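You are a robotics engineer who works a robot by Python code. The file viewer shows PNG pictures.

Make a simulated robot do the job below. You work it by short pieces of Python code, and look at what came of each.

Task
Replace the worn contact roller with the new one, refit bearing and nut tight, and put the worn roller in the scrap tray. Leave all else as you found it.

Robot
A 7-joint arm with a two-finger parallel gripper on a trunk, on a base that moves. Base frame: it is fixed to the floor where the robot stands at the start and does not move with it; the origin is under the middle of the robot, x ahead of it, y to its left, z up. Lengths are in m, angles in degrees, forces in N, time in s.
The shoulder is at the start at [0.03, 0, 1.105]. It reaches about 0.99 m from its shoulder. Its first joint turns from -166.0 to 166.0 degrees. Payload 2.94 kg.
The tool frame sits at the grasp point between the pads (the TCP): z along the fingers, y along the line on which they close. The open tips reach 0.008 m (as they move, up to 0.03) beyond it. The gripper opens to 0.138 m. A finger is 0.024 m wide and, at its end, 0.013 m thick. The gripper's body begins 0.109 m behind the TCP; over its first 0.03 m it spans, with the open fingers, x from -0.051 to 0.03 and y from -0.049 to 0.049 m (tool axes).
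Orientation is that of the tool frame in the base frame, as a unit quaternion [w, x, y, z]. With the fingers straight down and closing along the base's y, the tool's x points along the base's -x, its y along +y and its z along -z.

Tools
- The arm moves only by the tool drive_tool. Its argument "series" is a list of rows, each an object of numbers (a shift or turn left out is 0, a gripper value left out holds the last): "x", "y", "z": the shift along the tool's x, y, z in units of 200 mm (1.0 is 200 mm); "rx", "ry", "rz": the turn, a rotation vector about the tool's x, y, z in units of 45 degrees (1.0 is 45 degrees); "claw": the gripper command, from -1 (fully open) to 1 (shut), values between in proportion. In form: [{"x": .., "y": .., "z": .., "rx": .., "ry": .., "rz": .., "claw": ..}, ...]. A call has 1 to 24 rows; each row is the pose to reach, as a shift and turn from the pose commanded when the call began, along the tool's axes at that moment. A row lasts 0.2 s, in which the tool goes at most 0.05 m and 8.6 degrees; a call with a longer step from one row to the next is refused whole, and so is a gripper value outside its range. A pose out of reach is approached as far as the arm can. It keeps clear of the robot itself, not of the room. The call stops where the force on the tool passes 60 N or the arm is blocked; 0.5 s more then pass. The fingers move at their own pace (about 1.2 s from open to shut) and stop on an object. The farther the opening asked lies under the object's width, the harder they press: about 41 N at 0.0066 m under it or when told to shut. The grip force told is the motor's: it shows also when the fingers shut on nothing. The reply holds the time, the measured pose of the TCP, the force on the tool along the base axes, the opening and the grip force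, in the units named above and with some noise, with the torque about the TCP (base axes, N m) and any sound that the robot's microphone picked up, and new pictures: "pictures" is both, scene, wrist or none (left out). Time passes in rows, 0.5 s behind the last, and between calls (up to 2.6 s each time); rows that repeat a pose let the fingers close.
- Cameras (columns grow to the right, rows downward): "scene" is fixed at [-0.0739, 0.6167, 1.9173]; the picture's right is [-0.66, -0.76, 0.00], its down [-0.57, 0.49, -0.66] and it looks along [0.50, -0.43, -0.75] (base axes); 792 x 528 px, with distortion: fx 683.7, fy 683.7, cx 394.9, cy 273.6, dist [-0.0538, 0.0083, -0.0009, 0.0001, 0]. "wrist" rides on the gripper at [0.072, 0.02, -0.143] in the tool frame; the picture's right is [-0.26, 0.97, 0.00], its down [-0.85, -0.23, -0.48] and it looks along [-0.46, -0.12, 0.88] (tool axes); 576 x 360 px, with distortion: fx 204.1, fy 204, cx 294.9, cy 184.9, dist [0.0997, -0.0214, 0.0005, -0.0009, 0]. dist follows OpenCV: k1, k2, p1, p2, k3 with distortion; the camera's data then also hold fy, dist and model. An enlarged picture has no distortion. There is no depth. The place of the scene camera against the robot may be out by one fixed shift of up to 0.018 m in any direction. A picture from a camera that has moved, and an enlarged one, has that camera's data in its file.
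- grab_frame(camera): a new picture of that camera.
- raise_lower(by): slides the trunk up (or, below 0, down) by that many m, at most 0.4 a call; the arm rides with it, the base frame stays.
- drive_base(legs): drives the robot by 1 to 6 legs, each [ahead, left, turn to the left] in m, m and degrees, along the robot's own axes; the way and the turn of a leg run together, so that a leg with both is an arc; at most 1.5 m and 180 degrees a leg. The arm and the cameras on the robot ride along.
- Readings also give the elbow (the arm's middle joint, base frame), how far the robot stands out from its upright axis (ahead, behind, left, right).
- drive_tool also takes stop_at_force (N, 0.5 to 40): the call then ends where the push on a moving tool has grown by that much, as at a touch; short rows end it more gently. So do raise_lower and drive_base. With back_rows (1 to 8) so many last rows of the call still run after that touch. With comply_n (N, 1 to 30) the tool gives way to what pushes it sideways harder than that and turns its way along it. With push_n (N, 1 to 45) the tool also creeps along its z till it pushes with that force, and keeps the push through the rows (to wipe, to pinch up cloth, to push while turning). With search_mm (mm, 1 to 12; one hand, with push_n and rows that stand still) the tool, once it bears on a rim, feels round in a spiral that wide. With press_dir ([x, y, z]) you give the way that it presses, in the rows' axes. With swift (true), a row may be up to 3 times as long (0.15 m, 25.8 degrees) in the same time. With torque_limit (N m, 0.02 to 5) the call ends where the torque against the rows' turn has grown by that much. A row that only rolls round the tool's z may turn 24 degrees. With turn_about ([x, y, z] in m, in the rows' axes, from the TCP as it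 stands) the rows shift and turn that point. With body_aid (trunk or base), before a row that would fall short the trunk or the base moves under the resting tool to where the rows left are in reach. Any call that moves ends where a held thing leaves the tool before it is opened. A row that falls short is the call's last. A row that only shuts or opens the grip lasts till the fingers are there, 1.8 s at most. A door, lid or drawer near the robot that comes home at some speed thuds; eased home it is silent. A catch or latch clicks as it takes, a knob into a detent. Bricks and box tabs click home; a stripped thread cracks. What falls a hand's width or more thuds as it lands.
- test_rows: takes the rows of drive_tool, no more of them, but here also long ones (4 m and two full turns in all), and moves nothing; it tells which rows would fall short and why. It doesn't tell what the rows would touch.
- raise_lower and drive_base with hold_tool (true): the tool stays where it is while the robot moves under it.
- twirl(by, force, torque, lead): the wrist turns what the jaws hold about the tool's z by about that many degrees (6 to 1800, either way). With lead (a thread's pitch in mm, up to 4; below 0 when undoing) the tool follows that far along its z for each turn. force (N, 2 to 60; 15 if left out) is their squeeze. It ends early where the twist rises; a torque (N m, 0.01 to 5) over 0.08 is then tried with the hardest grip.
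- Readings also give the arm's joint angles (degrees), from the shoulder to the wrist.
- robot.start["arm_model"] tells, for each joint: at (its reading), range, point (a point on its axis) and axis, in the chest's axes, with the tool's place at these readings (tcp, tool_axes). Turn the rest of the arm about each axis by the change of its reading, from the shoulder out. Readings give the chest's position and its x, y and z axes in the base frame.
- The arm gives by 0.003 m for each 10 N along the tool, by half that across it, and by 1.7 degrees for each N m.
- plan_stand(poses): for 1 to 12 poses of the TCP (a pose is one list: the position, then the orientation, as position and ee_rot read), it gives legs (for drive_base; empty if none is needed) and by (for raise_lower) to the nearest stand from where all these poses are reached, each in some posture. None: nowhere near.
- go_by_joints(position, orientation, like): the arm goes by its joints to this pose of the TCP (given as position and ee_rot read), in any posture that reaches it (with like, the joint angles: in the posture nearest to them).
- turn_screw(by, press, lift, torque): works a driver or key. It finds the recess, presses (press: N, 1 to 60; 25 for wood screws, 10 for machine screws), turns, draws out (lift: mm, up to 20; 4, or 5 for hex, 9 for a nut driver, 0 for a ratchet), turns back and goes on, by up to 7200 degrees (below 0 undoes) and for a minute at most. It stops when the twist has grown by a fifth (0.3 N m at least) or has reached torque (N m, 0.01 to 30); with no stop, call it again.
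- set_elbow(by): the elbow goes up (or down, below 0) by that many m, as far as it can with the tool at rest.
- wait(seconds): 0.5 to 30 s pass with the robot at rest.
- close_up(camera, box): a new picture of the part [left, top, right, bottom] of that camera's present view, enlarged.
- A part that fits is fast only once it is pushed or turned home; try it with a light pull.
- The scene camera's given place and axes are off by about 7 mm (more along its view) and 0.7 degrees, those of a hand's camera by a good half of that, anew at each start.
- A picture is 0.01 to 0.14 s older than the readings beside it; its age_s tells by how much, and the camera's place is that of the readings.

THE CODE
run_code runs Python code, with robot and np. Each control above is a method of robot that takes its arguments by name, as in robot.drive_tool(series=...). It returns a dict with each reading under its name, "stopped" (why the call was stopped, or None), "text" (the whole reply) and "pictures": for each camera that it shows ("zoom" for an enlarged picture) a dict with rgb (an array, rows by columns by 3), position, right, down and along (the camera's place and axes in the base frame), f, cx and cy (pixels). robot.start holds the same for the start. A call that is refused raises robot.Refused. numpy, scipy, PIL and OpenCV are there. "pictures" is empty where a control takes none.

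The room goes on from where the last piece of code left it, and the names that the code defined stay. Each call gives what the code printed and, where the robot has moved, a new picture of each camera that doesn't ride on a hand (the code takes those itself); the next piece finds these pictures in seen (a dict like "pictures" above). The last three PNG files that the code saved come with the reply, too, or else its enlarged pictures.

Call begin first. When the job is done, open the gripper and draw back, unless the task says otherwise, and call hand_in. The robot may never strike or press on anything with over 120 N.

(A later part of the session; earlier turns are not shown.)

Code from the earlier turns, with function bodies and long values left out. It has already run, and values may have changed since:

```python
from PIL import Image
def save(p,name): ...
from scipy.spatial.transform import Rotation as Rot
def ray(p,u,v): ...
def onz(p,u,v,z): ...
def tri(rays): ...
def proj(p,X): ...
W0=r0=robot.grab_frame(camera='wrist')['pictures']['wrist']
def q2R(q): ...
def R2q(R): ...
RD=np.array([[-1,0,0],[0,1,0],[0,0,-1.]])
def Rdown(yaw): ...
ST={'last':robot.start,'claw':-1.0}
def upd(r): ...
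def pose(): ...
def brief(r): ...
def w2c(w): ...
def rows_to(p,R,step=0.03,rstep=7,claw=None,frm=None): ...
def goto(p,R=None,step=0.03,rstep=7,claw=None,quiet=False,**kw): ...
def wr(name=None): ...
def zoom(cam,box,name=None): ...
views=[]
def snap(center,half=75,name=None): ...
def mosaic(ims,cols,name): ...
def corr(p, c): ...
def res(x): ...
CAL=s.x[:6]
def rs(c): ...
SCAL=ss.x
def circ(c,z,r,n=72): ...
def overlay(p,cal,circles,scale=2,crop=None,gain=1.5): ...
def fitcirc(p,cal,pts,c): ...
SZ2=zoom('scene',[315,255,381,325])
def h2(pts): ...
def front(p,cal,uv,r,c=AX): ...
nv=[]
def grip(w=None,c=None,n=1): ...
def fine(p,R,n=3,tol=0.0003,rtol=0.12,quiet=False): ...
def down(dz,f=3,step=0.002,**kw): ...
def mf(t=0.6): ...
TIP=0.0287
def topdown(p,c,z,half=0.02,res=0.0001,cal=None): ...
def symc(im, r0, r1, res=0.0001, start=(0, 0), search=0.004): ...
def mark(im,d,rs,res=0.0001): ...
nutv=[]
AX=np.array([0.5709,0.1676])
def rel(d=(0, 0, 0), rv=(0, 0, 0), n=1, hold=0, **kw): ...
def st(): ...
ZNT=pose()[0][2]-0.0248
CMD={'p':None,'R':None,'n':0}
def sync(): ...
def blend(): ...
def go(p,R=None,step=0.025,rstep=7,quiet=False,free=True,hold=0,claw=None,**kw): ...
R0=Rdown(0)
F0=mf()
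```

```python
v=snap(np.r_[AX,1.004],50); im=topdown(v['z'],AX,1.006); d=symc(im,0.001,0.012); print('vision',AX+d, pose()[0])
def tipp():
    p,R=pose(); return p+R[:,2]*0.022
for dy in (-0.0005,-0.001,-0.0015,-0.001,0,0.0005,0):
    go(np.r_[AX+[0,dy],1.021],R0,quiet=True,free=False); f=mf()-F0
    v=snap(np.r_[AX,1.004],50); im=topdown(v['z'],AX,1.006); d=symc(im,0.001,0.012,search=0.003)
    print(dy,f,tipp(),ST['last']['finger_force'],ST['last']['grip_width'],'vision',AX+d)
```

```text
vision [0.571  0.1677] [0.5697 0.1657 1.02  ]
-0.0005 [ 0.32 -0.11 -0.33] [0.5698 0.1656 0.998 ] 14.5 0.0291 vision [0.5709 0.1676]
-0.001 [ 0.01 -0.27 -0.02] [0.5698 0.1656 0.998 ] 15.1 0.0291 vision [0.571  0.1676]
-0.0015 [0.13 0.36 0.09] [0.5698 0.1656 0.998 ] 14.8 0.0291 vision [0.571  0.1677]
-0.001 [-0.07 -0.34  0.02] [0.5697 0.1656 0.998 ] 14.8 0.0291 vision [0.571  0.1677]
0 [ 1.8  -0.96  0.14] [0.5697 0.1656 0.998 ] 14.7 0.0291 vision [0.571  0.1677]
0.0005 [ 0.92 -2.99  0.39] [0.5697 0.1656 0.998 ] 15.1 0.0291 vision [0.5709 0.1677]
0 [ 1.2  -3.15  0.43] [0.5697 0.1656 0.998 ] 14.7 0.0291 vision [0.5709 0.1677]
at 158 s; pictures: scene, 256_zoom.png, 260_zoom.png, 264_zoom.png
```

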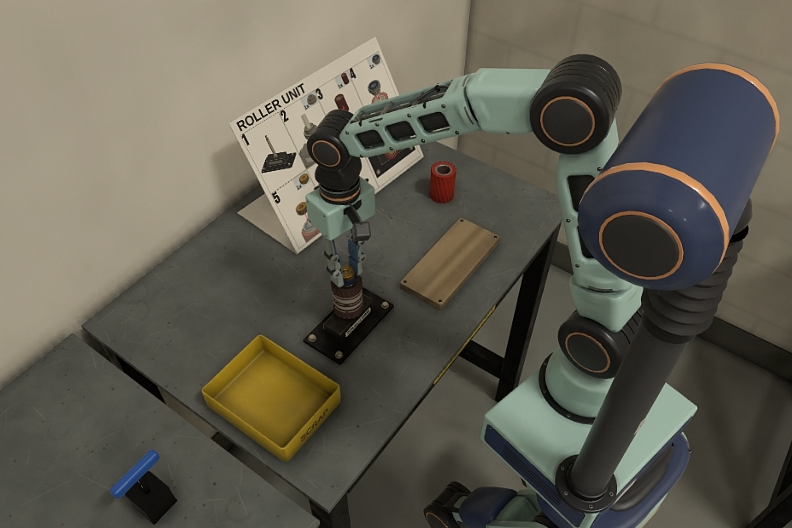

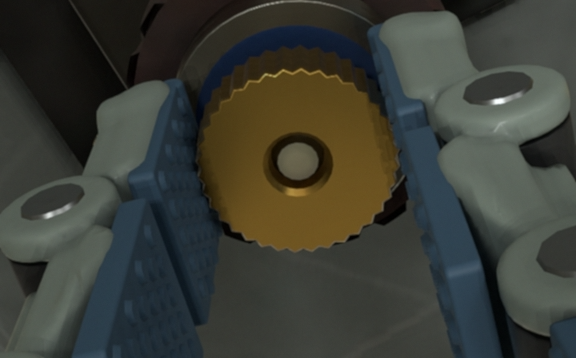

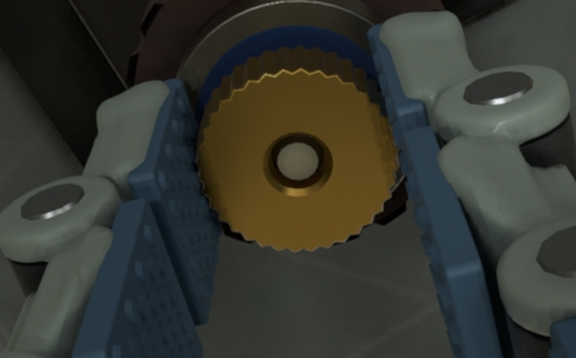

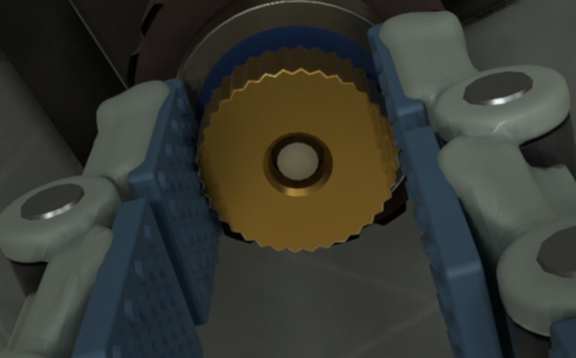

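```python
for v_ in views+nutv+[v]:
    w=v_['w']; M=np.array([w['right'],w['down'],w['along']]).T
    print(v_['R'].T@(w['position']-v_['p'])*1000, np.round(Rot.from_matrix(v_['R'].T@M).as_rotvec(degrees=True),2))
print(robot.start['pictures'].keys())
for k,v_ in enumerate(nutv+[v]):
    q=corr(v_['z'],CAL); 
    print(v_['p'],v_['w']['position'])
```

```text
[  73.2      22.4842 -142.0553] [-20.01 -26.04 102.76]
[  72.9027   18.5027 -142.2426] [-19.86 -25.94 102.68]
[  73.6      18.9553 -142.4888] [-19.83 -26.11 102.69]
[  73.3534   19.7096 -143.2623] [-19.99 -26.03 102.92]
[  71.7974   19.9892 -142.6699] [-19.9  -26.06 102.84]
[  74.4001   19.0713 -141.6905] [-19.89 -25.88 102.68]
[  73.9593   20.2583 -144.8407] [-19.83 -26.   102.67]
[  71.91     18.7447 -142.3341] [-19.76 -25.87 102.61]
[  72.1398   19.5589 -142.7479] [-19.81 -25.93 102.91]
[  71.7934   20.0725 -142.9742] [-19.97 -26.   102.9 ]
[  73.8736   20.3776 -142.7304] [-19.79 -26.01 102.71]
[  71.9148   20.5742 -142.757 ] [-19.89 -25.91 102.73]
[  73.986    18.9304 -143.8373] [-19.86 -26.09 102.93]
[  71.7392   20.5036 -142.6036] [-19.81 -25.87 102.74]
[  70.9      19.7896 -144.7607] [-19.95 -26.11 102.77]
[  72.7879   21.4241 -143.9416] [-19.98 -25.97 102.75]
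dict_keys(['scene', 'wrist'])
[0.5711 0.1655 1.0605] [0.4989 0.1875 1.2029]
[0.5714 0.1671 1.0597] [0.5893 0.2418 1.2033]
[0.5706 0.1688 1.0598] [0.5503 0.0966 1.2022]
[0.5718 0.1678 1.0601] [0.6427 0.1483 1.2049]
[0.5697 0.1657 1.02  ] [0.4972 0.1877 1.164 ]
at 158 s; pictures: none, as the robot has not moved
```

```python
go(np.r_[AX+[0,-0.0007],1.021],R0,quiet=True,free=False); grip(0.046)
go(np.r_[AX,1.045],R0,quiet=True,free=False)
log=[]
for d in [(0,0,0),(0.001,0,0),(0.002,0,0),(0.003,0,0),(0,0,0),(0,0.001,0),(0,0.002,0),(0,0.003,0),(0,0,0),(0,0,0.003),(0,0,-0.003),(-0.003,0,0),(0,-0.003,0),(0,0,0)]:
    t=np.r_[AX,1.045]+d
    go(t,R0,quiet=True,free=False,hold=1)
    w=wr(); z=zoom('wrist',[245,130,345,192]); 
    im=topdown(z,AX,1.006); dd=symc(im,0.001,0.012,search=0.003)
    # the same picture, but with the camera put where the command says
    if not log: zref=dict(z); tref=t.copy()
    z2=dict(z); 
    for k in ('right','down','along'): z2[k]=zref[k]
    z2['position']=zref['position']+t-tref
    d2=symc(topdown(z2,AX,1.006),0.001,0.012,search=0.003)
    log.append((t,pose()[0],w['position']))
    print(np.array(d)*1000,'tcp',np.round((pose()[0]-t)*1000,1),'cam',np.round((w['position']-t-[-0.0728,0.02,0.143])*1000,1),w['along'],'vis',np.round(dd*1000,2),'vis(cmd)',np.round(d2*1000,2))
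save(z,'a.png')
```

```text
[0 0 0] tcp [-1.5  0.2 -0.2] cam [-1.5  1.2  0. ] [ 0.4563 -0.1254 -0.8809] vis [-0.17  0.57] vis(cmd) [-0.17  0.57]
[1. 0. 0.] tcp [-1.2  0.4  0.2] cam [-2.   0.1  0.1] [ 0.4561 -0.1257 -0.8811] vis [-1.15 -0.54] vis(cmd) [-0.63  0.63]
[2. 0. 0.] tcp [-0.4 -0.5  0.3] cam [-0.9  0.6  0.8] [ 0.4561 -0.127  -0.8808] vis [-0.13 -0.62] vis(cmd) [-1.    0.36]
[3. 0. 0.] tcp [-1.5 -0.5  0.3] cam [-2.   0.5  0.8] [ 0.4563 -0.127  -0.8807] vis [-0.13 -0.65] vis(cmd) [0.04 0.44]
[0 0 0] tcp [ 0.6 -0.9  1.1] cam [-1.8  0.4  0.4] [ 0.4574 -0.1253 -0.8804] vis [-0.68  0.55] vis(cmd) [-0.8   1.37]
[0. 1. 0.] tcp [-1.3 -0.5  0.5] cam [-0.8  0.9  0.7] [ 0.4575 -0.1287 -0.8799] vis [ 0.58 -0.19] vis(cmd) [-0.72  0.86]
[0. 2. 0.] tcp [-0.7 -0.3  1.2] cam [-1.7 -0.   0.8] [ 0.4567 -0.1255 -0.8807] vis [-0.41 -0.78] vis(cmd) [-0.62  0.5 ]
[0. 3. 0.] tcp [-0.2  0.2 -0.2] cam [-0.3 -0.2  0.4] [ 0.457  -0.1269 -0.8803] vis [ 0.23 -1.01] vis(cmd) [-1.31  0.74]
[0 0 0] tcp [-0.3  0.5  0.1] cam [-0.6 -0.   0.5] [ 0.4589 -0.1249 -0.8796] vis [ 0.63 -0.35] vis(cmd) [-1.08  0.84]
[0. 0. 3.] tcp [ 0.2 -1.1  0.1] cam [-0.2  0.9 -0.8] [ 0.458  -0.1268 -0.8798] vis [0.73 0.32] vis(cmd) [-0.69  0.84]
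[ 0.  0. -3.] tcp [-1.  -0.4  0.5] cam [-0.7  0.3 -0.1] [ 0.456  -0.1248 -0.8812] vis [-0.46  0.03] vis(cmd) [-1.14  0.8 ]
[-3.  0.  0.] tcp [-0.6 -0.2 -0.3] cam [-1.   1.8 -0.5] [ 0.4586 -0.1256 -0.8797] vis [-0.08  0.86] vis(cmd) [-0.94  0.26]
[ 0. -3.  0.] tcp [ 0.2  0.5 -1. ] cam [-0.5  1.2 -0.2] [ 0.4568 -0.1256 -0.8807] vis [ 0.14 -0.04] vis(cmd) [-0.89  0.01]
[0 0 0] tcp [-0.8  1.5  0.8] cam [-1.5  1.2  1.9] [ 0.457  -0.1259 -0.8806] vis [-0.03 -0.07] vis(cmd) [-0.93  0.22]
at 167 s; pictures: scene, a.png
```

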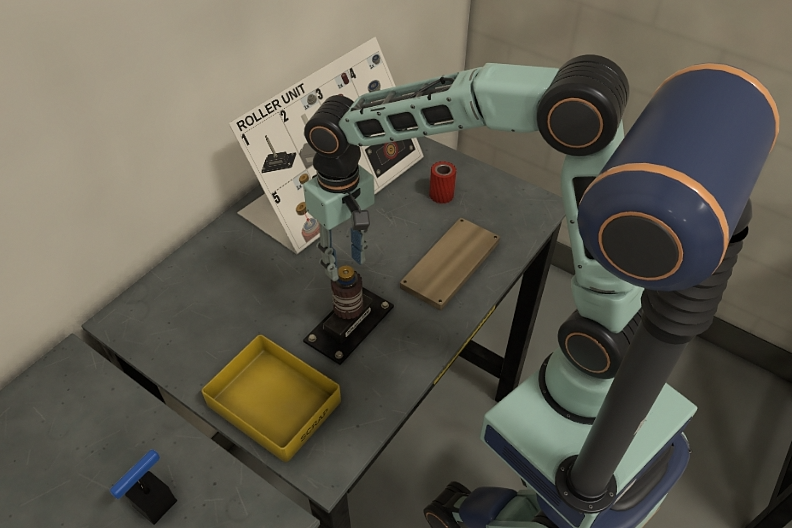

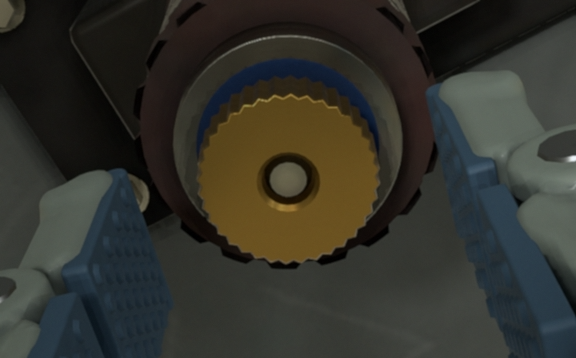

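```python
allv=views+nutv+nv
TC_p=np.mean([v_['R'].T@(v_['w']['position']-v_['p']) for v_ in allv],0)
TC_R=Rot.from_matrix([v_['R'].T@np.array([v_['w']['right'],v_['w']['down'],v_['w']['along']]).T for v_ in allv]).mean().as_matrix()
print(TC_p,TC_R.T)
def place(pic,p=None,R=None):
    # the picture with its camera put at the given tool pose (default: the commanded one)
    p=CMD['p'] if p is None else p; R=CMD['R'] if R is None else R
    q=dict(pic); q['position']=p+R@TC_p; q['right'],q['down'],q['along']=(R@TC_R).T
    return q
def look(c,half=50):
    w=dict(W0); w=corr(place(w),CAL); u,v=proj(w,c)
    return place(zoom('wrist',[u-half,v-half*0.625,u+half,v+half*0.625]))
rot=[]
for yaw in (0,-90,0,90,180,90,0):
    go(np.r_[AX,1.042],Rdown(yaw),quiet=True,hold=2,free=False)
    z=look(np.r_[AX,1.004]); d=symc(topdown(z,AX,1.004),0.001,0.012,search=0.003)
    rot.append((yaw,d,z,pose())); print(yaw,d*1000,(pose()[0]-CMD['p'])*1000,Rot.from_matrix(pose()[1]@CMD['R'].T).as_rotvec(degrees=True))
A=[];b=[]
for yaw,d,_,_ in rot:
    c,s_=np.cos(np.radians(yaw)),np.sin(np.radians(yaw))
    A+=[[1,0,c,-s_],[0,1,s_,c]]; b+=list(d)
x,*_=np.linalg.lstsq(np.array(A),np.array(b),rcond=None); print(x*1000,(np.array(A)@x-b)*1000)
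save(z,'a.png')
```

```text
[ 0.073   0.0199 -0.1429] [[-0.2621  0.965   0.0004]
 [-0.8489 -0.2304 -0.4757]
 [-0.4589 -0.125   0.8796]]
0 [ 1.6744 -1.1589] [-0.5  0.4  1.8] [-0.1146  0.1146  0.1146]
-90 [ 1.7291 -0.5679] [ 0.7  0.5 -0.2] [-0.081   0.081  -0.1621]
0 [ 1.7603 -1.0015] [ 0.5  1.  -0.5] [-0.2292 -0.2292  0.3438]
90 [ 1.6316 -0.8096] [0.4 0.4 0.3] [-0.081 -0.081  0.   ]
180 [ 1.792  -1.1475] [ 0.4  0.8 -0.3] [-0.2292 -0.2292  0.    ]
90 [ 1.5357 -1.1935] [ 0.6  0.9 -0.2] [ 0.081  -0.081  -0.1621]
0 [ 1.6558 -0.8486] [ 0.7  0.7 -0.4] [-0.2292 -0.     -0.1146]
[ 1.7142 -0.9626 -0.0861  0.0485] [-0.0462  0.2448  0.0336 -0.3087 -0.1322  0.0874  0.0341 -0.2391  0.0083
  0.1363  0.13    0.1448 -0.0276 -0.0655]
at 186 s; pictures: scene, a.png
```

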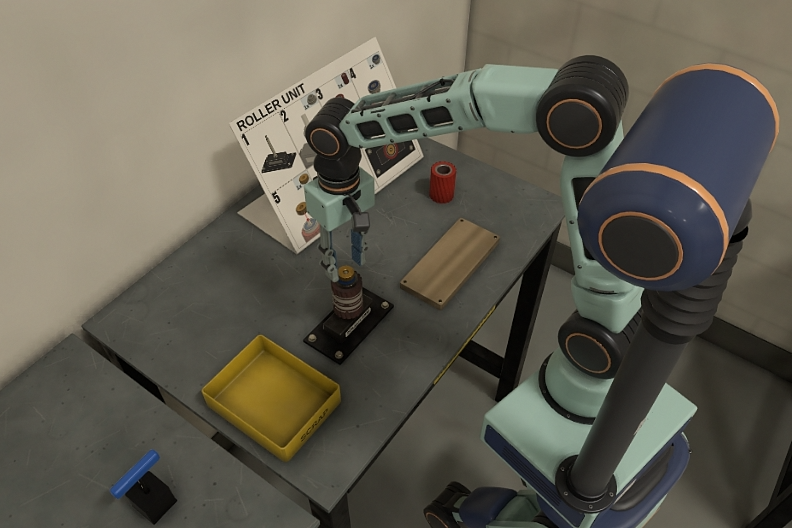

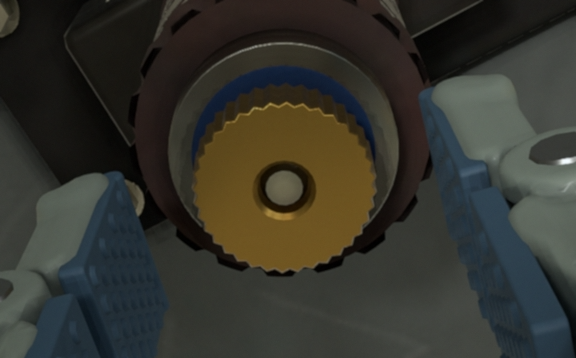

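```python
def center(z,r0,r1,n=3,tol=0.0003,search=0.003,half=0.02,show=None):
    for i in range(n):
        c=CMD['p'][:2]+ (CMD['R'][:2,2]*(z-CMD['p'][2])/CMD['R'][2,2])
        pic=look(np.r_[c,z],half=50 if half<0.025 else 70); im=topdown(pic,c,z,half=half); d=symc(im,r0,r1,search=search)
        print('offset mm',d*1000)
        if np.linalg.norm(d)<tol: break
        if i<n-1: go(CMD['p']+np.r_[d,0],quiet=True,hold=1,free=False)
    if show: Image.fromarray(mark(im,d,[r1])).save(show)
    return c+d
c=center(1.004,0.001,0.012); print(c)
go(np.r_[CMD['p'][:2],1.0212],step=0.004,free=False)
c=center(1.004,0.001,0.012); print(c,CMD['p'])
F0=mf(); M0=np.array(ST['last']['moment'])
r=grip(c=1); brief(r); print(mf()-F0)
PN=CMD['p'].copy()
for a in (3,6,10,15,25):
    r=go(PN,Rdown(a),rstep=1.5,free=False,torque_limit=1.0)
    if r['stopped']: break
print(r['text'])
zoom('wrist',[235,110,355,230],'a.png')
```

```text
offset mm [ 1.656  -0.8472]
offset mm [ 0.7622 -0.1066]
offset mm [-0.8838  0.0666]
[0.5724 0.1667]
t 188.5 pos [0.5728 0.1664 1.0205] yaw 0.1 zax [ 0.    -0.002 -1.   ] F [0.1, -0.6, 0.7] M [-0.02, 0.02, -0.02] w 0.0451 ff 0.1 stop None
offset mm [-0.5464 -0.0404]
offset mm [-0.5308 -0.0845]
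offset mm [0.7587 0.061 ]
[0.573  0.1666] [0.5722 0.1665 1.0212]
t 190.9 pos [0.571  0.166  1.0208] yaw 0.1 zax [ 0.    -0.002 -1.   ] F [0.1, 0.3, 0.1] M [0.05, 0.02, 0.03] w 0.0291 ff 40.7 stop None
[ 0.09  0.02 -0.14]
t 192.4 pos [0.5711 0.1659 1.0207] yaw 2.5 zax [-0.002 -0.    -1.   ] F [-0.3, 0.8, -0.3] M [-0.02, -0.01, -0.26] w 0.0285 ff 40.8 stop None
t 193.3 pos [0.5711 0.1659 1.0207] yaw 5.4 zax [-0.002  -0.0001 -1.    ] F [-0.3, 0.1, 0.0] M [0.02, -0.02, -0.28] w 0.0292 ff 40.5 stop None
t 194.1 pos [0.5712 0.1659 1.0207] yaw 9.5 zax [ 0.  0. -1.] F [0.0, 0.3, 0.5] M [0.02, -0.01, -0.31] w 0.0292 ff 41.0 stop None
t 195.0 pos [0.5712 0.1658 1.0207] yaw 14.1 zax [-0.004  -0.0005 -1.    ] F [-0.7, 1.0, -0.4] M [-0.06, -0.02, -0.23] w 0.0292 ff 40.3 stop None
t 196.7 pos [0.5713 0.1657 1.0207] yaw 24.7 zax [-0.002  -0.0004 -1.    ] F [-0.1, 0.0, -0.2] M [0.0, -0.03, -0.14] w 0.0292 ff 40.9 stop None
time_s: 196.7
position: [0.5713, 0.1657, 1.0207]
ee_rot: [-0.001, -0.214, 0.977, 0.0]
wrist_force: [-0.1, 0.0, -0.2]
moment: [0.0, -0.03, -0.14]
grip_width: 0.0292
finger_force: 40.9
joint angles: [-4.9, 15.5, 20.2, 105.9, -6.1, 59.7, 2.9]
elbow: [0.2888, 0.0209, 1.4421]
joints allow a turn about the tool's z of: [180.0, -220.0]
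trunk travel left (down, up): [-0.323, 0.131]
robot x, y, heading: [0.1364, 0.0027, 0.0]
stands out: [0.493, 0.283, 0.283, 0.283]
chest position: [0.1309, -0.0006, 1.1032]
chest axes: [[1.0, 0.001, 0.0], [-0.001, 1.0, 0.0], [0.0, 0.0, 1.0]]
at 197 s; pictures: scene, a.png
```

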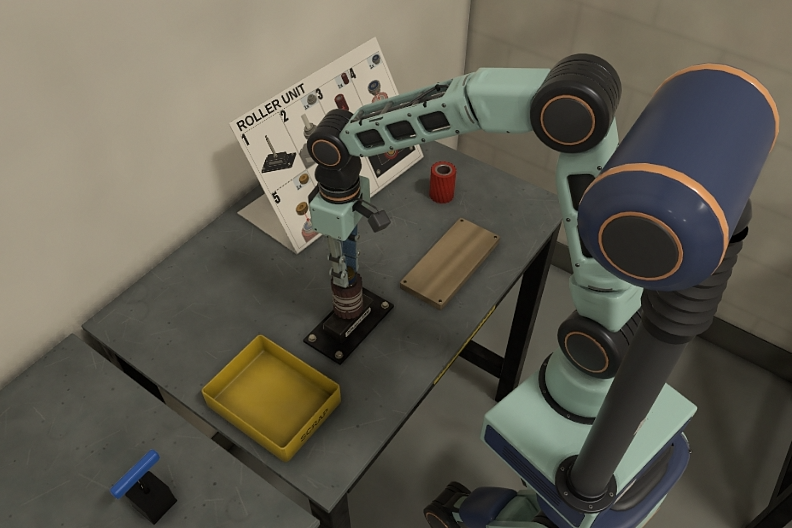

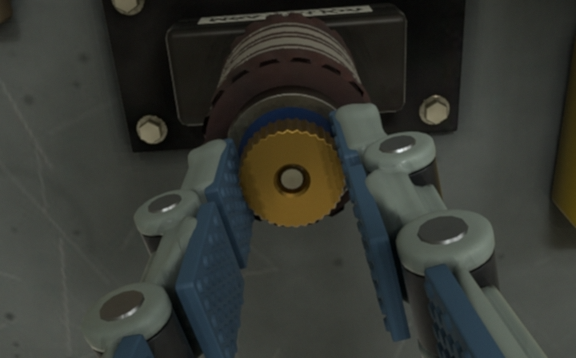

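```python
for a in (35,45,60):
    r=go(PN+[0,0,a/360*0.00125],Rdown(a),rstep=3,free=False,torque_limit=1.0)
grip(0.038); go(CMD['p'],Rdown(0),free=False)
c=center(1.0042,0.001,0.012,n=1)
r=upd(robot.twirl(by=-720,force=15,lead=-1.25)); print(r['text'])
zoom('scene',[305,225,391,305],'b.png'); zoom('wrist',[235,110,355,230],'a.png')
```

```text
t 197.7 pos [0.5713 0.1657 1.0208] yaw 34.9 zax [-0.0032 -0.0031 -1.    ] F [-1.8, -1.7, 0.0] M [0.05, -0.02, -0.05] w 0.0292 ff 40.8 stop None
t 198.8 pos [0.5714 0.1656 1.0208] yaw 44.8 zax [-0.0018 -0.0008 -1.    ] F [0.0, -1.0, 0.2] M [0.01, 0.0, -0.01] w 0.0292 ff 40.9 stop None
t 200.2 pos [0.5715 0.1656 1.0209] yaw 60.0 zax [-0.0025 -0.0037 -1.    ] F [-2.0, -2.4, 0.3] M [0.02, -0.05, -0.01] w 0.0292 ff 40.8 stop None
t 203.1 pos [0.5712 0.166  1.0211] yaw 0.1 zax [-0.002 -0.    -1.   ] F [-0.6, 0.5, 0.7] M [-0.01, -0.02, -0.01] w 0.038 ff 0.5 stop None
offset mm [0.6257 0.0266]
time_s: 250.0
position: [0.571, 0.1671, 1.0233]
ee_rot: [0.005, 1.0, -0.006, 0.001]
wrist_force: [-0.3, -0.3, -0.4]
mean force: [-0.06, 0.05, 0.06]
moment: [0.01, 0.02, -0.02]
grip_width: 0.0441
finger_force: 0.0
joint angles: [26.9, 25.6, 62.3, 105.5, -25.8, 64.6, -134.5]
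elbow: [0.3276, -0.0489, 1.4208]
trunk travel left (down, up): [-0.322, 0.132]
robot x, y, heading: [0.1364, 0.0027, 0.0]
stands out: [0.537, 0.283, 0.283, 0.283]
chest position: [0.1312, 0.0005, 1.1014]
chest axes: [[1.0, 0.001, 0.0], [-0.001, 1.0, 0.0], [0.0, 0.0, 1.0]]
fingers rolled: -720.0
strokes: 5
at 250 s; pictures: scene, b.png, a.png
```

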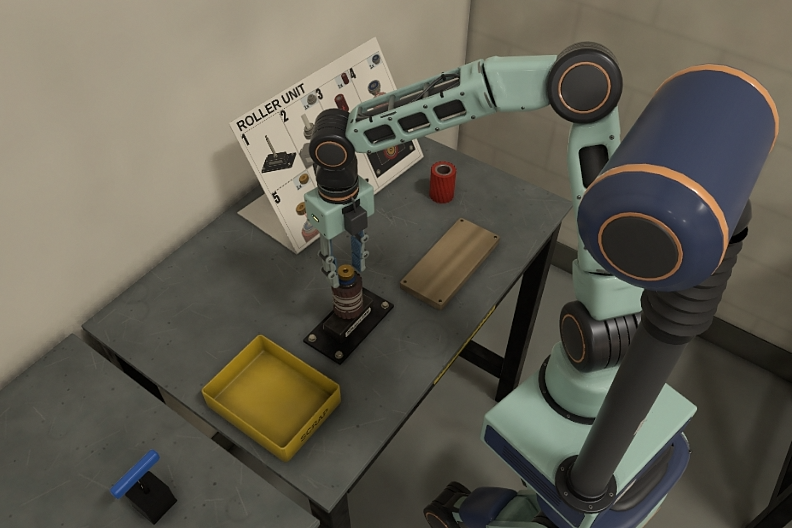

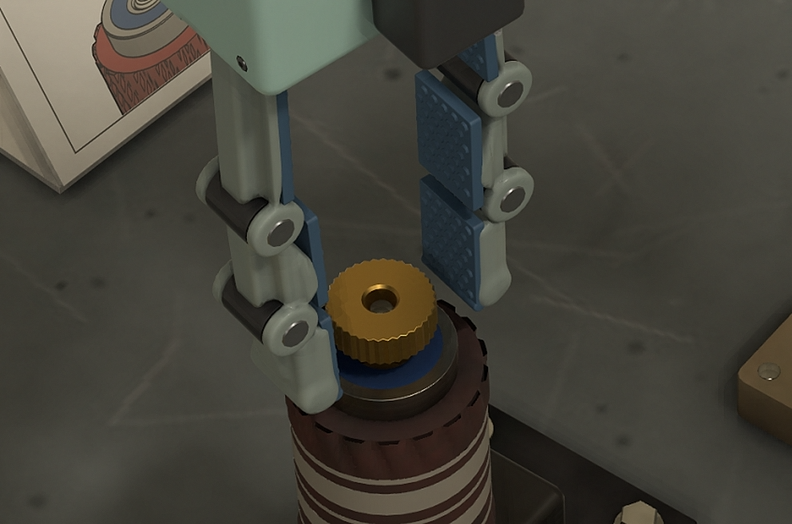

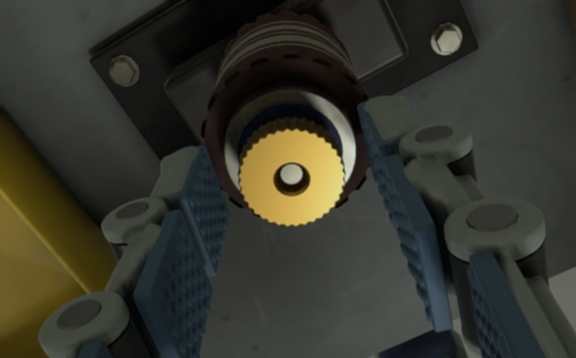

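```python
sync(); 
go(CMD['p'],Rdown(90),free=True); go(CMD['p'],Rdown(0),free=True)
c=center(1.0067,0.0045,0.012,n=2)
r=upd(robot.twirl(by=-1440,force=15,lead=-1.25)); print(r['text'])
zoom('scene',[305,225,391,305],'b.png'); zoom('wrist',[235,110,355,230],'a.png')
```

```text
t 253.1 pos [0.5712 0.1675 1.0243] yaw 89.8 zax [-0.0042 -0.0014 -1.    ] F [0.4, 0.6, 0.1] M [-0.03, 0.01, 0.0] w 0.0441 ff 0.1 stop None
t 256.0 pos [0.5716 0.1675 1.0243] yaw 0.2 zax [ 0.002 -0.004 -1.   ] F [-0.1, -0.7, 0.7] M [0.01, -0.01, 0.0] w 0.0444 ff 0.1 stop None
offset mm [-0.1894 -0.3408]
offset mm [0.5113 0.3677]
time_s: 302.6
position: [0.5725, 0.1659, 1.0306]
ee_rot: [-0.001, 0.905, 0.425, 0.003]
wrist_force: [-0.7, -0.5, -1.0]
moment: [-0.02, 0.03, 0.0]
grip_width: 0.0296
finger_force: 41.0
joint angles: [37.4, 43.9, 86.6, 105.2, -45.5, 76.5, -169.3]
elbow: [0.3808, -0.1264, 1.3565]
trunk travel left (down, up): [-0.322, 0.132]
robot x, y, heading: [0.1364, 0.0027, 0.0]
stands out: [0.525, 0.283, 0.283, 0.283]
chest position: [0.1312, 0.0005, 1.101]
chest axes: [[1.0, 0.001, 0.0], [-0.001, 1.0, 0.0], [0.0, 0.0, 1.0]]
fingers rolled: -770.0
strokes: 5
stopped: it has come off its thread and is still held
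at 303 s; pictures: scene, b.png, a.png
```

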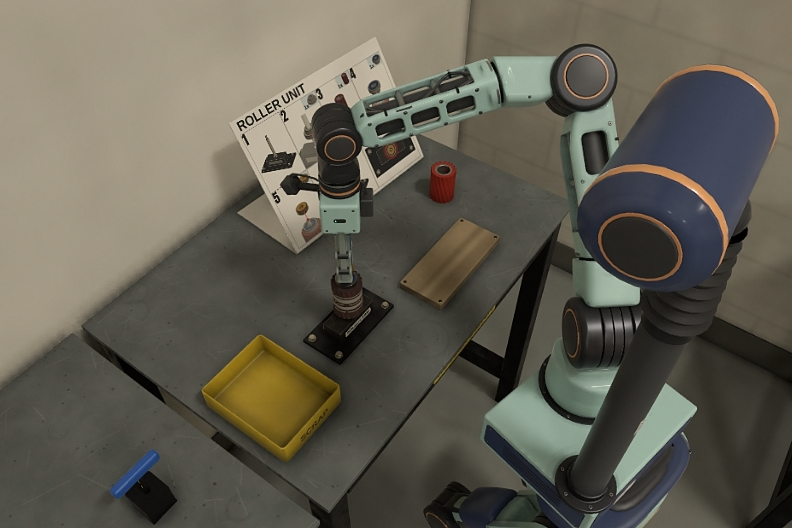

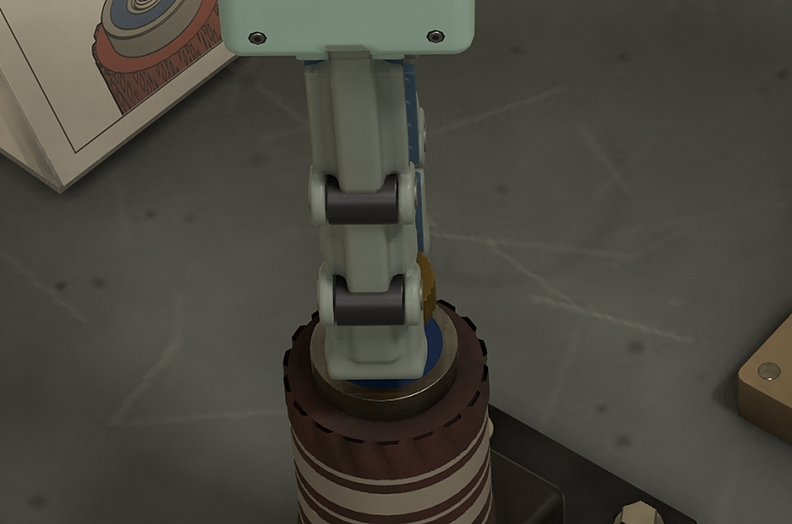

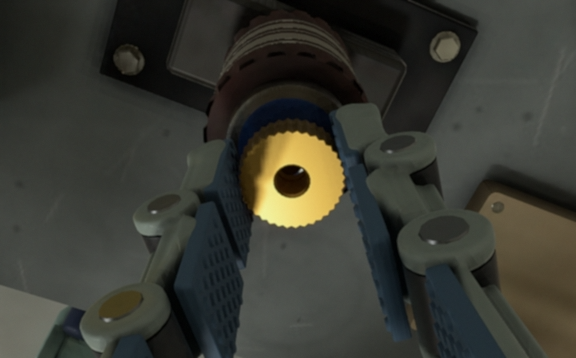

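```python
sync(); brief(ST['last'])
yaw=np.degrees(np.arctan2(-CMD['R'][1,0],-CMD['R'][0,0])); print(yaw)
r=go(CMD['p']+[0,0,0.02],step=0.002,stop_at_force=6)
if not r['stopped']:
    go(CMD['p']+[0,0,0.03])
    go(CMD['p'],Rdown(120)); go(CMD['p'],Rdown(0))
    print(ST['last']['joint angles'])
zoom('scene',[305,225,391,305],'b.png'); zoom('wrist',[235,110,355,230],'a.png')
```

```text
t 302.6 pos [0.5725 0.1659 1.0306] yaw -129.7 zax [ 0.0046  0.0044 -1.    ] F [-0.7, -0.5, -1.0] M [-0.02, 0.03, 0.0] w 0.0296 ff 41.0 stop it has come off its thread and is still held
-129.68912190525214
t 305.1 pos [0.5734 0.1669 1.0474] yaw -129.7 zax [ 0.0072  0.0034 -1.    ] F [0.5, -0.1, 0.0] M [0.01, 0.01, 0.03] w 0.0 ff 32.2 stop stopped in row 11: the held thing left the tool; the commanded pose is now the measured one
at 305 s; pictures: scene, b.png, a.png
```

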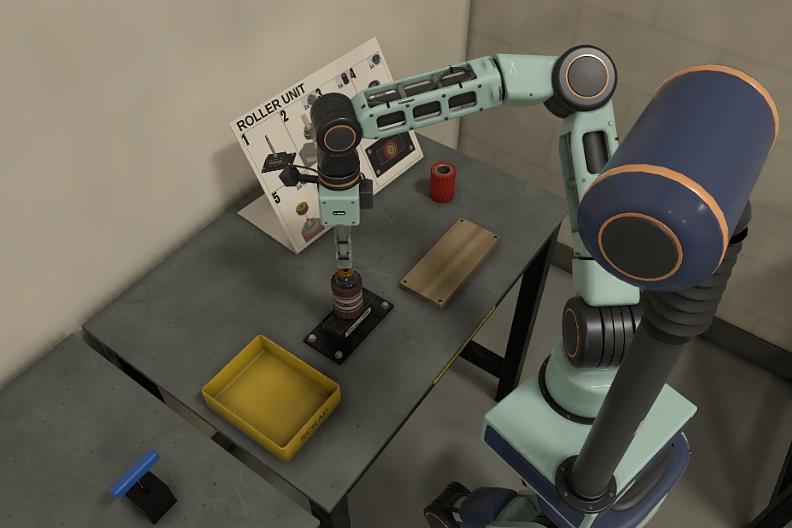

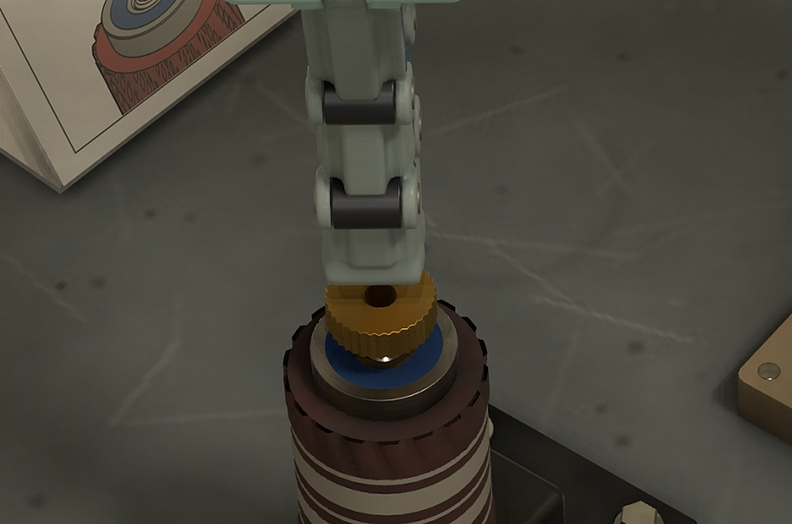

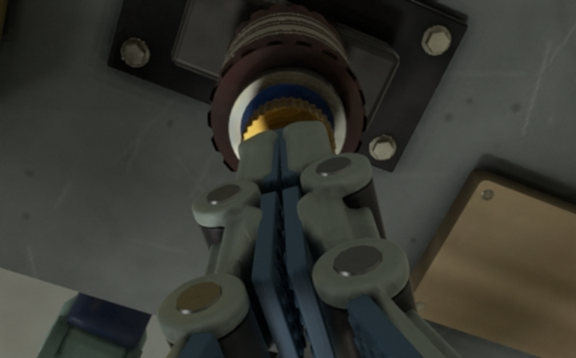

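```python
print(ST['last']['text'])
go(CMD['p']+[0,0,0.012]); grip(0.06)
go(np.r_[0.572,0.1665,1.06],Rdown(120)); go(CMD['p'],Rdown(0)); print(ST['last']['joint angles'])
SZn=zoom('scene',[315,255,381,325],'b.png'); z=look(np.r_[AX,1.01]); save(z,'a.png')
print('nut top',fitcirc(SZ2,SCAL,h2([(632,255),(886,248),(760,156),(762,345),(670,185),(850,185),(680,322),(845,320)]),AX))
```

```text
time_s: 305.1
position: [0.5734, 0.1669, 1.0474]
ee_rot: [0.0, 0.905, 0.425, 0.004]
wrist_force: [0.5, -0.1, 0.0]
moment: [0.01, 0.01, 0.03]
grip_width: 0.0
finger_force: 32.2
joint angles: [37.9, 45.8, 90.3, 103.6, -46.8, 80.5, -168.1]
elbow: [0.3874, -0.1293, 1.3529]
joints allow a turn about the tool's z of: [360.0, -20.0]
trunk travel left (down, up): [-0.322, 0.132]
robot x, y, heading: [0.1364, 0.0027, 0.0]
stands out: [0.525, 0.283, 0.283, 0.283]
chest position: [0.1312, 0.0005, 1.101]
chest axes: [[1.0, 0.001, 0.0], [-0.001, 1.0, 0.0], [0.0, 0.0, 1.0]]
stopped in row 11: the held thing left the tool; the commanded pose is now the measured one
t 305.8 pos [0.5738 0.1677 1.059 ] yaw -129.7 zax [ 0.0072  0.0034 -1.    ] F [0.3, -0.2, -0.6] M [0.0, 0.01, 0.0] w 0.0 ff 32.1 stop None
t 310.3 pos [0.5717 0.1654 1.0605] yaw 119.6 zax [-0.001  -0.0017 -1.    ] F [0.0, 0.9, -0.3] M [-0.02, -0.02, 0.0] w 0.0601 ff 0.3 stop None
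t 314.2 pos [0.572  0.1658 1.0605] yaw 0.2 zax [-0.004  0.002 -1.   ] F [0.5, 0.8, -0.6] M [-0.04, -0.02, 0.01] w 0.0601 ff 0.1 stop None
[14.1, 15.8, 42.7, 102.1, -11.4, 66.6, 32.0]
nut top (array([1.0078, 0.0148]), array([-0.1,  0.3, -0. ,  0. ,  0. , -0.2, -0.7,  0.5]))
at 314 s; pictures: scene, b.png, a.png
```

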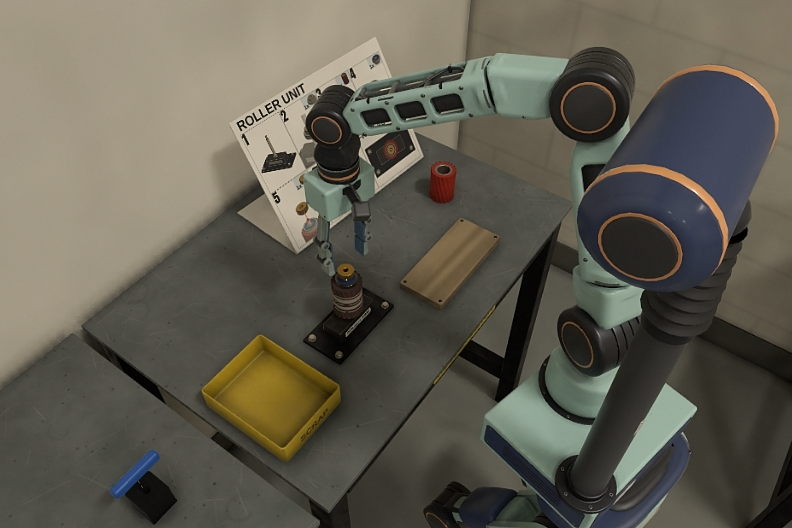

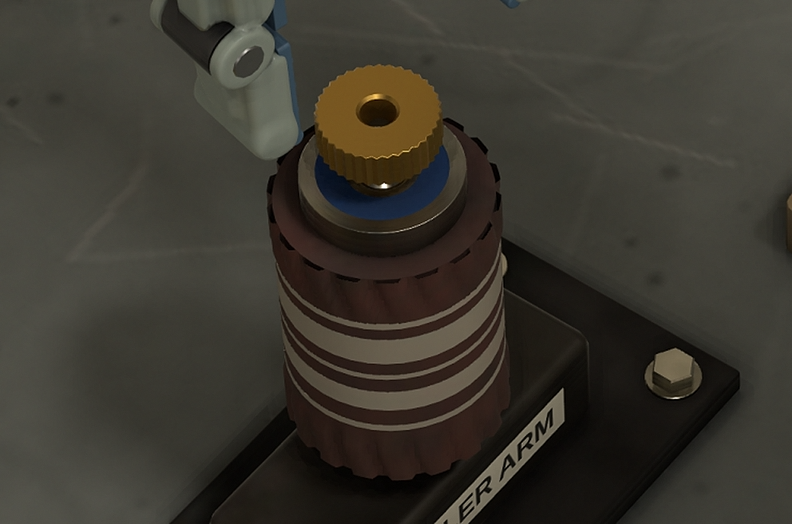

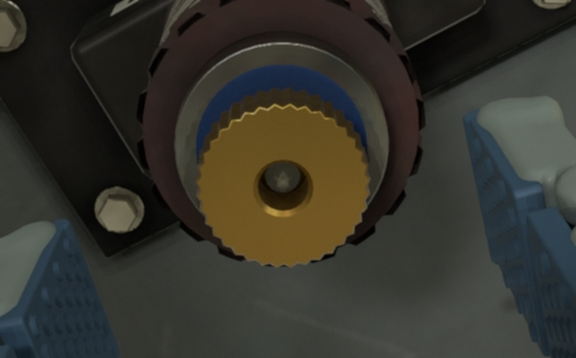

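```python
grip(0.046)
go(np.r_[CMD['p'][:2],1.045]); c=center(1.0097,0.0055,0.013,n=2)
r=go(np.r_[c,1.0245],step=0.003,stop_at_force=4,free=False)
c=center(1.0097,0.0055,0.013,n=1); print(c,CMD['p'])
F0=mf()
r=grip(0.025); brief(r); print(mf()-F0)
ims=[]
PG=CMD['p'].copy()
for dz in (0.001,0.002,0.003,0.004,0.005,0.006):
    r=go(PG+[0,0,dz],free=False,quiet=True); f=mf()-F0; r=ST['last']
    print(dz,f,r['moment'],r['grip_width'],r['finger_force'],r['position'])
    ims.append(zoom('scene',[320,245,376,295])['rgb'][::2,::2])
    if np.linalg.norm(f)>8: break
mosaic(ims,3,'b.png'); zoom('wrist',[235,110,355,230],'a.png')
```

```text
t 315.5 pos [0.5715 0.1657 1.0473] yaw 0.1 zax [-0.004  0.002 -1.   ] F [0.0, -0.1, 0.1] M [0.01, 0.04, -0.03] w 0.0459 ff 0.4 stop None
offset mm [0.9275 0.6189]
offset mm [ 0.0703 -0.2253]
t 317.8 pos [0.5718 0.167  1.0237] yaw 0.1 zax [-0.004  0.002 -1.   ] F [-0.1, 0.3, 0.0] M [-0.02, 0.03, 0.0] w 0.0459 ff 0.1 stop None
offset mm [0.5726 0.5552]
[0.5733 0.167 ] [0.5728 0.1664 1.0245]
t 319.2 pos [0.5719 0.1675 1.0238] yaw 0.1 zax [-0.004  0.004 -1.   ] F [0.1, 0.5, -0.9] M [0.0, 0.01, 0.0] w 0.0291 ff 19.7 stop None
[0.08 0.42 0.28]
0.001 [ 0.23  0.06 -2.45] [-0.01, -0.01, -0.02] 0.0291 19.1 [0.5716, 0.1674, 1.025]
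0.002 [ 0.11 -0.11 -2.07] [0.02, -0.01, 0.03] 0.0291 19.7 [0.572, 0.167, 1.0261]
0.003 [ 0.09 -0.24 -0.4 ] [0.02, -0.02, 0.01] 0.0291 18.9 [0.5725, 0.1666, 1.0274]
0.004 [ 0.47  0.06 -0.62] [0.02, -0.04, 0.0] 0.0291 19.6 [0.5722, 0.1674, 1.0279]
0.005 [ 0.42 -0.36 -0.75] [0.07, 0.0, 0.0] 0.0291 19.2 [0.5721, 0.1674, 1.0304]
0.006 [ 0.35 -0.62 -0.75] [-0.02, 0.0, 0.0] 0.0291 19.4 [0.573, 0.1668, 1.0293]
at 326 s; pictures: scene, b.png, a.png
```

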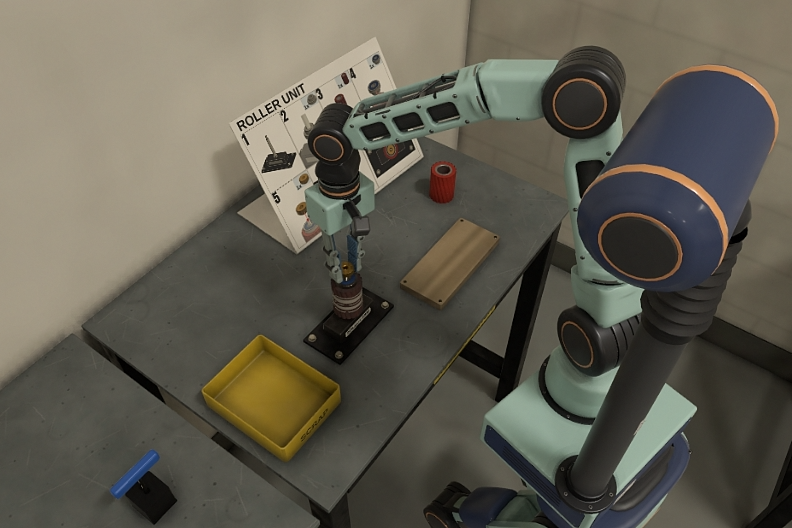

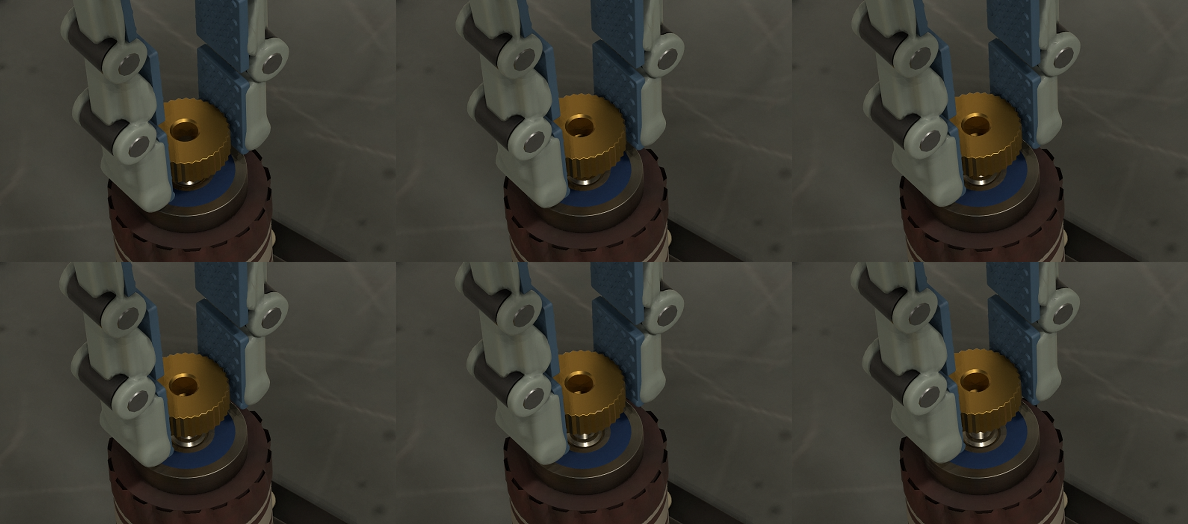

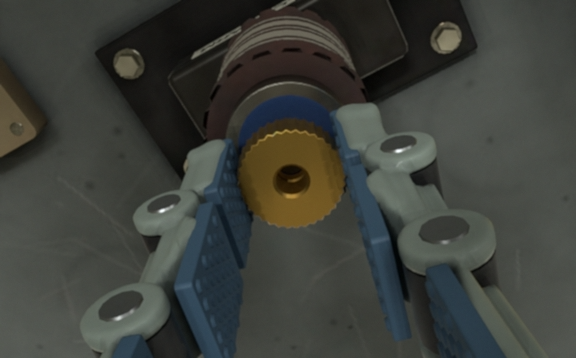

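```python
def held(dist,r0,r1,half=0.02,name=None,search=0.003):
    # centre of a held round face lying 'dist' beyond the TCP, relative to the tool axis (base axes)
    c=CMD['p']+CMD['R'][:,2]*dist
    pic=look(c,half=50 if half<0.025 else 70); im=topdown(pic,c[:2],c[2],half=half); d=symc(im,r0,r1,search=search)
    if name: Image.fromarray(mark(im,d,[r1])).save(name)
    return d
print(held(0.0148,0.0055,0.013)*1000)
ims=[]
for dz in (0.009,0.012,0.016,0.022,0.035):
    r=go(PG+[0,0,dz],free=False,quiet=True,step=0.003); f=mf()-F0; r=ST['last']
    print(dz,f,r['grip_width'],r['finger_force'],held(0.0148,0.0055,0.013)*1000)
    if r['grip_width']<0.025: break
zoom('scene',[305,225,391,305],'b.png'); zoom('wrist',[235,90,355,230],'a.png')
```

```text
[0.3342 0.1342]
0.009 [ 0.62 -0.19 -0.43] 0.0291 19.4 [0.3616 0.1481]
0.012 [-0.15 -0.37 -0.42] 0.0291 19.1 [0.3329 0.1368]
0.016 [ 0.07 -0.29 -0.69] 0.0291 19.7 [0.3713 0.1661]
0.022 [ 0.3  -0.37 -0.85] 0.0291 19.3 [0.3765 0.1613]
0.035 [ 0.24 -0.4  -0.45] 0.0291 19.3 [0.3725 0.1538]
at 333 s; pictures: scene, b.png, a.png
```

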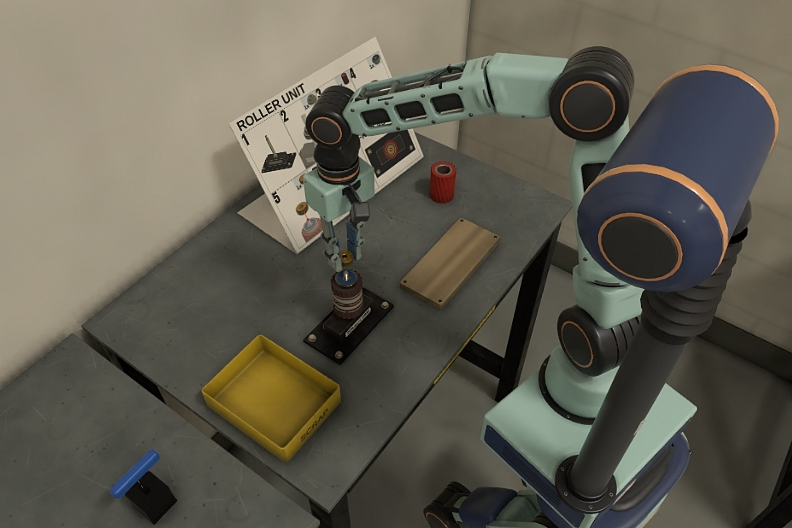

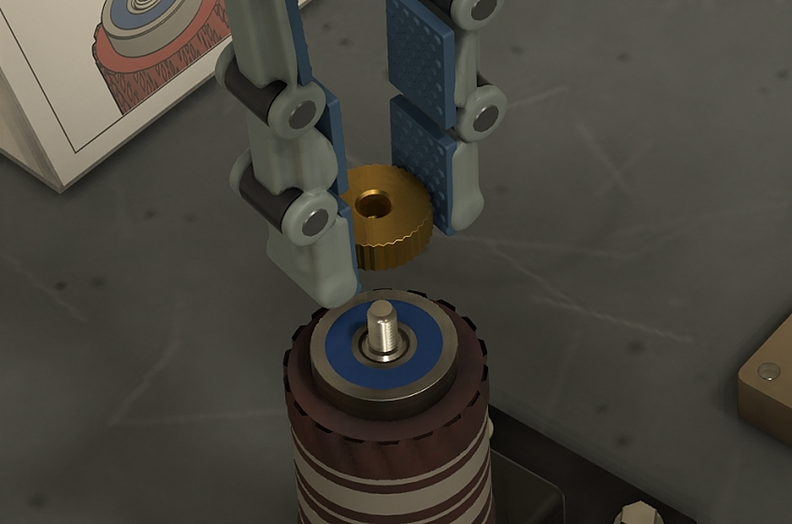

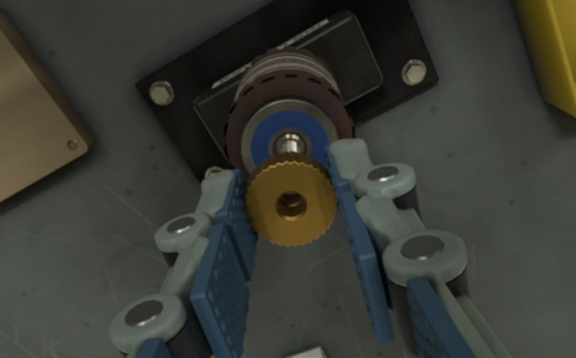

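```python
NUTP=np.array([0.540,-0.030])
go(np.r_[NUTP,1.06],R0,step=0.02); go(np.r_[NUTP,0.912],step=0.02)
F0=mf()
r=go(np.r_[NUTP,0.894],step=0.001,stop_at_force=2.5,free=False); print(mf()-F0,pose()[0])
print(held(0.0148,0.0055,0.013)*1000)
zoom('scene',[400,235,470,305],'b.png'); zoom('wrist',[235,110,355,230],'a.png')
```

```text
t 335.8 pos [ 0.5378 -0.0296  1.0592] yaw 0.1 zax [ 0.    -0.006 -1.   ] F [-0.5, 0.1, -0.5] M [-0.01, -0.03, 0.0] w 0.0291 ff 19.6 stop None
t 337.9 pos [ 0.5416 -0.0299  0.9116] yaw 0.1 zax [ 0.    -0.006 -1.   ] F [-0.2, -1.0, 0.3] M [0.0, -0.02, 0.02] w 0.0291 ff 19.4 stop None
t 342.2 pos [ 0.5397 -0.0306  0.8988] yaw 0.1 zax [ 0.    -0.006 -1.   ] F [0.9, -0.2, 0.4] M [0.0, 0.02, -0.01] w 0.0291 ff 19.4 stop stopped in row 16: the force on the tool changed by as much as was asked; the commanded pose now lies on the row's line, as far along as the tool got
[0.54 0.34 0.57] [ 0.5397 -0.0306  0.8988]
[0.3241 0.1773]
at 343 s; pictures: scene, b.png, a.png
```

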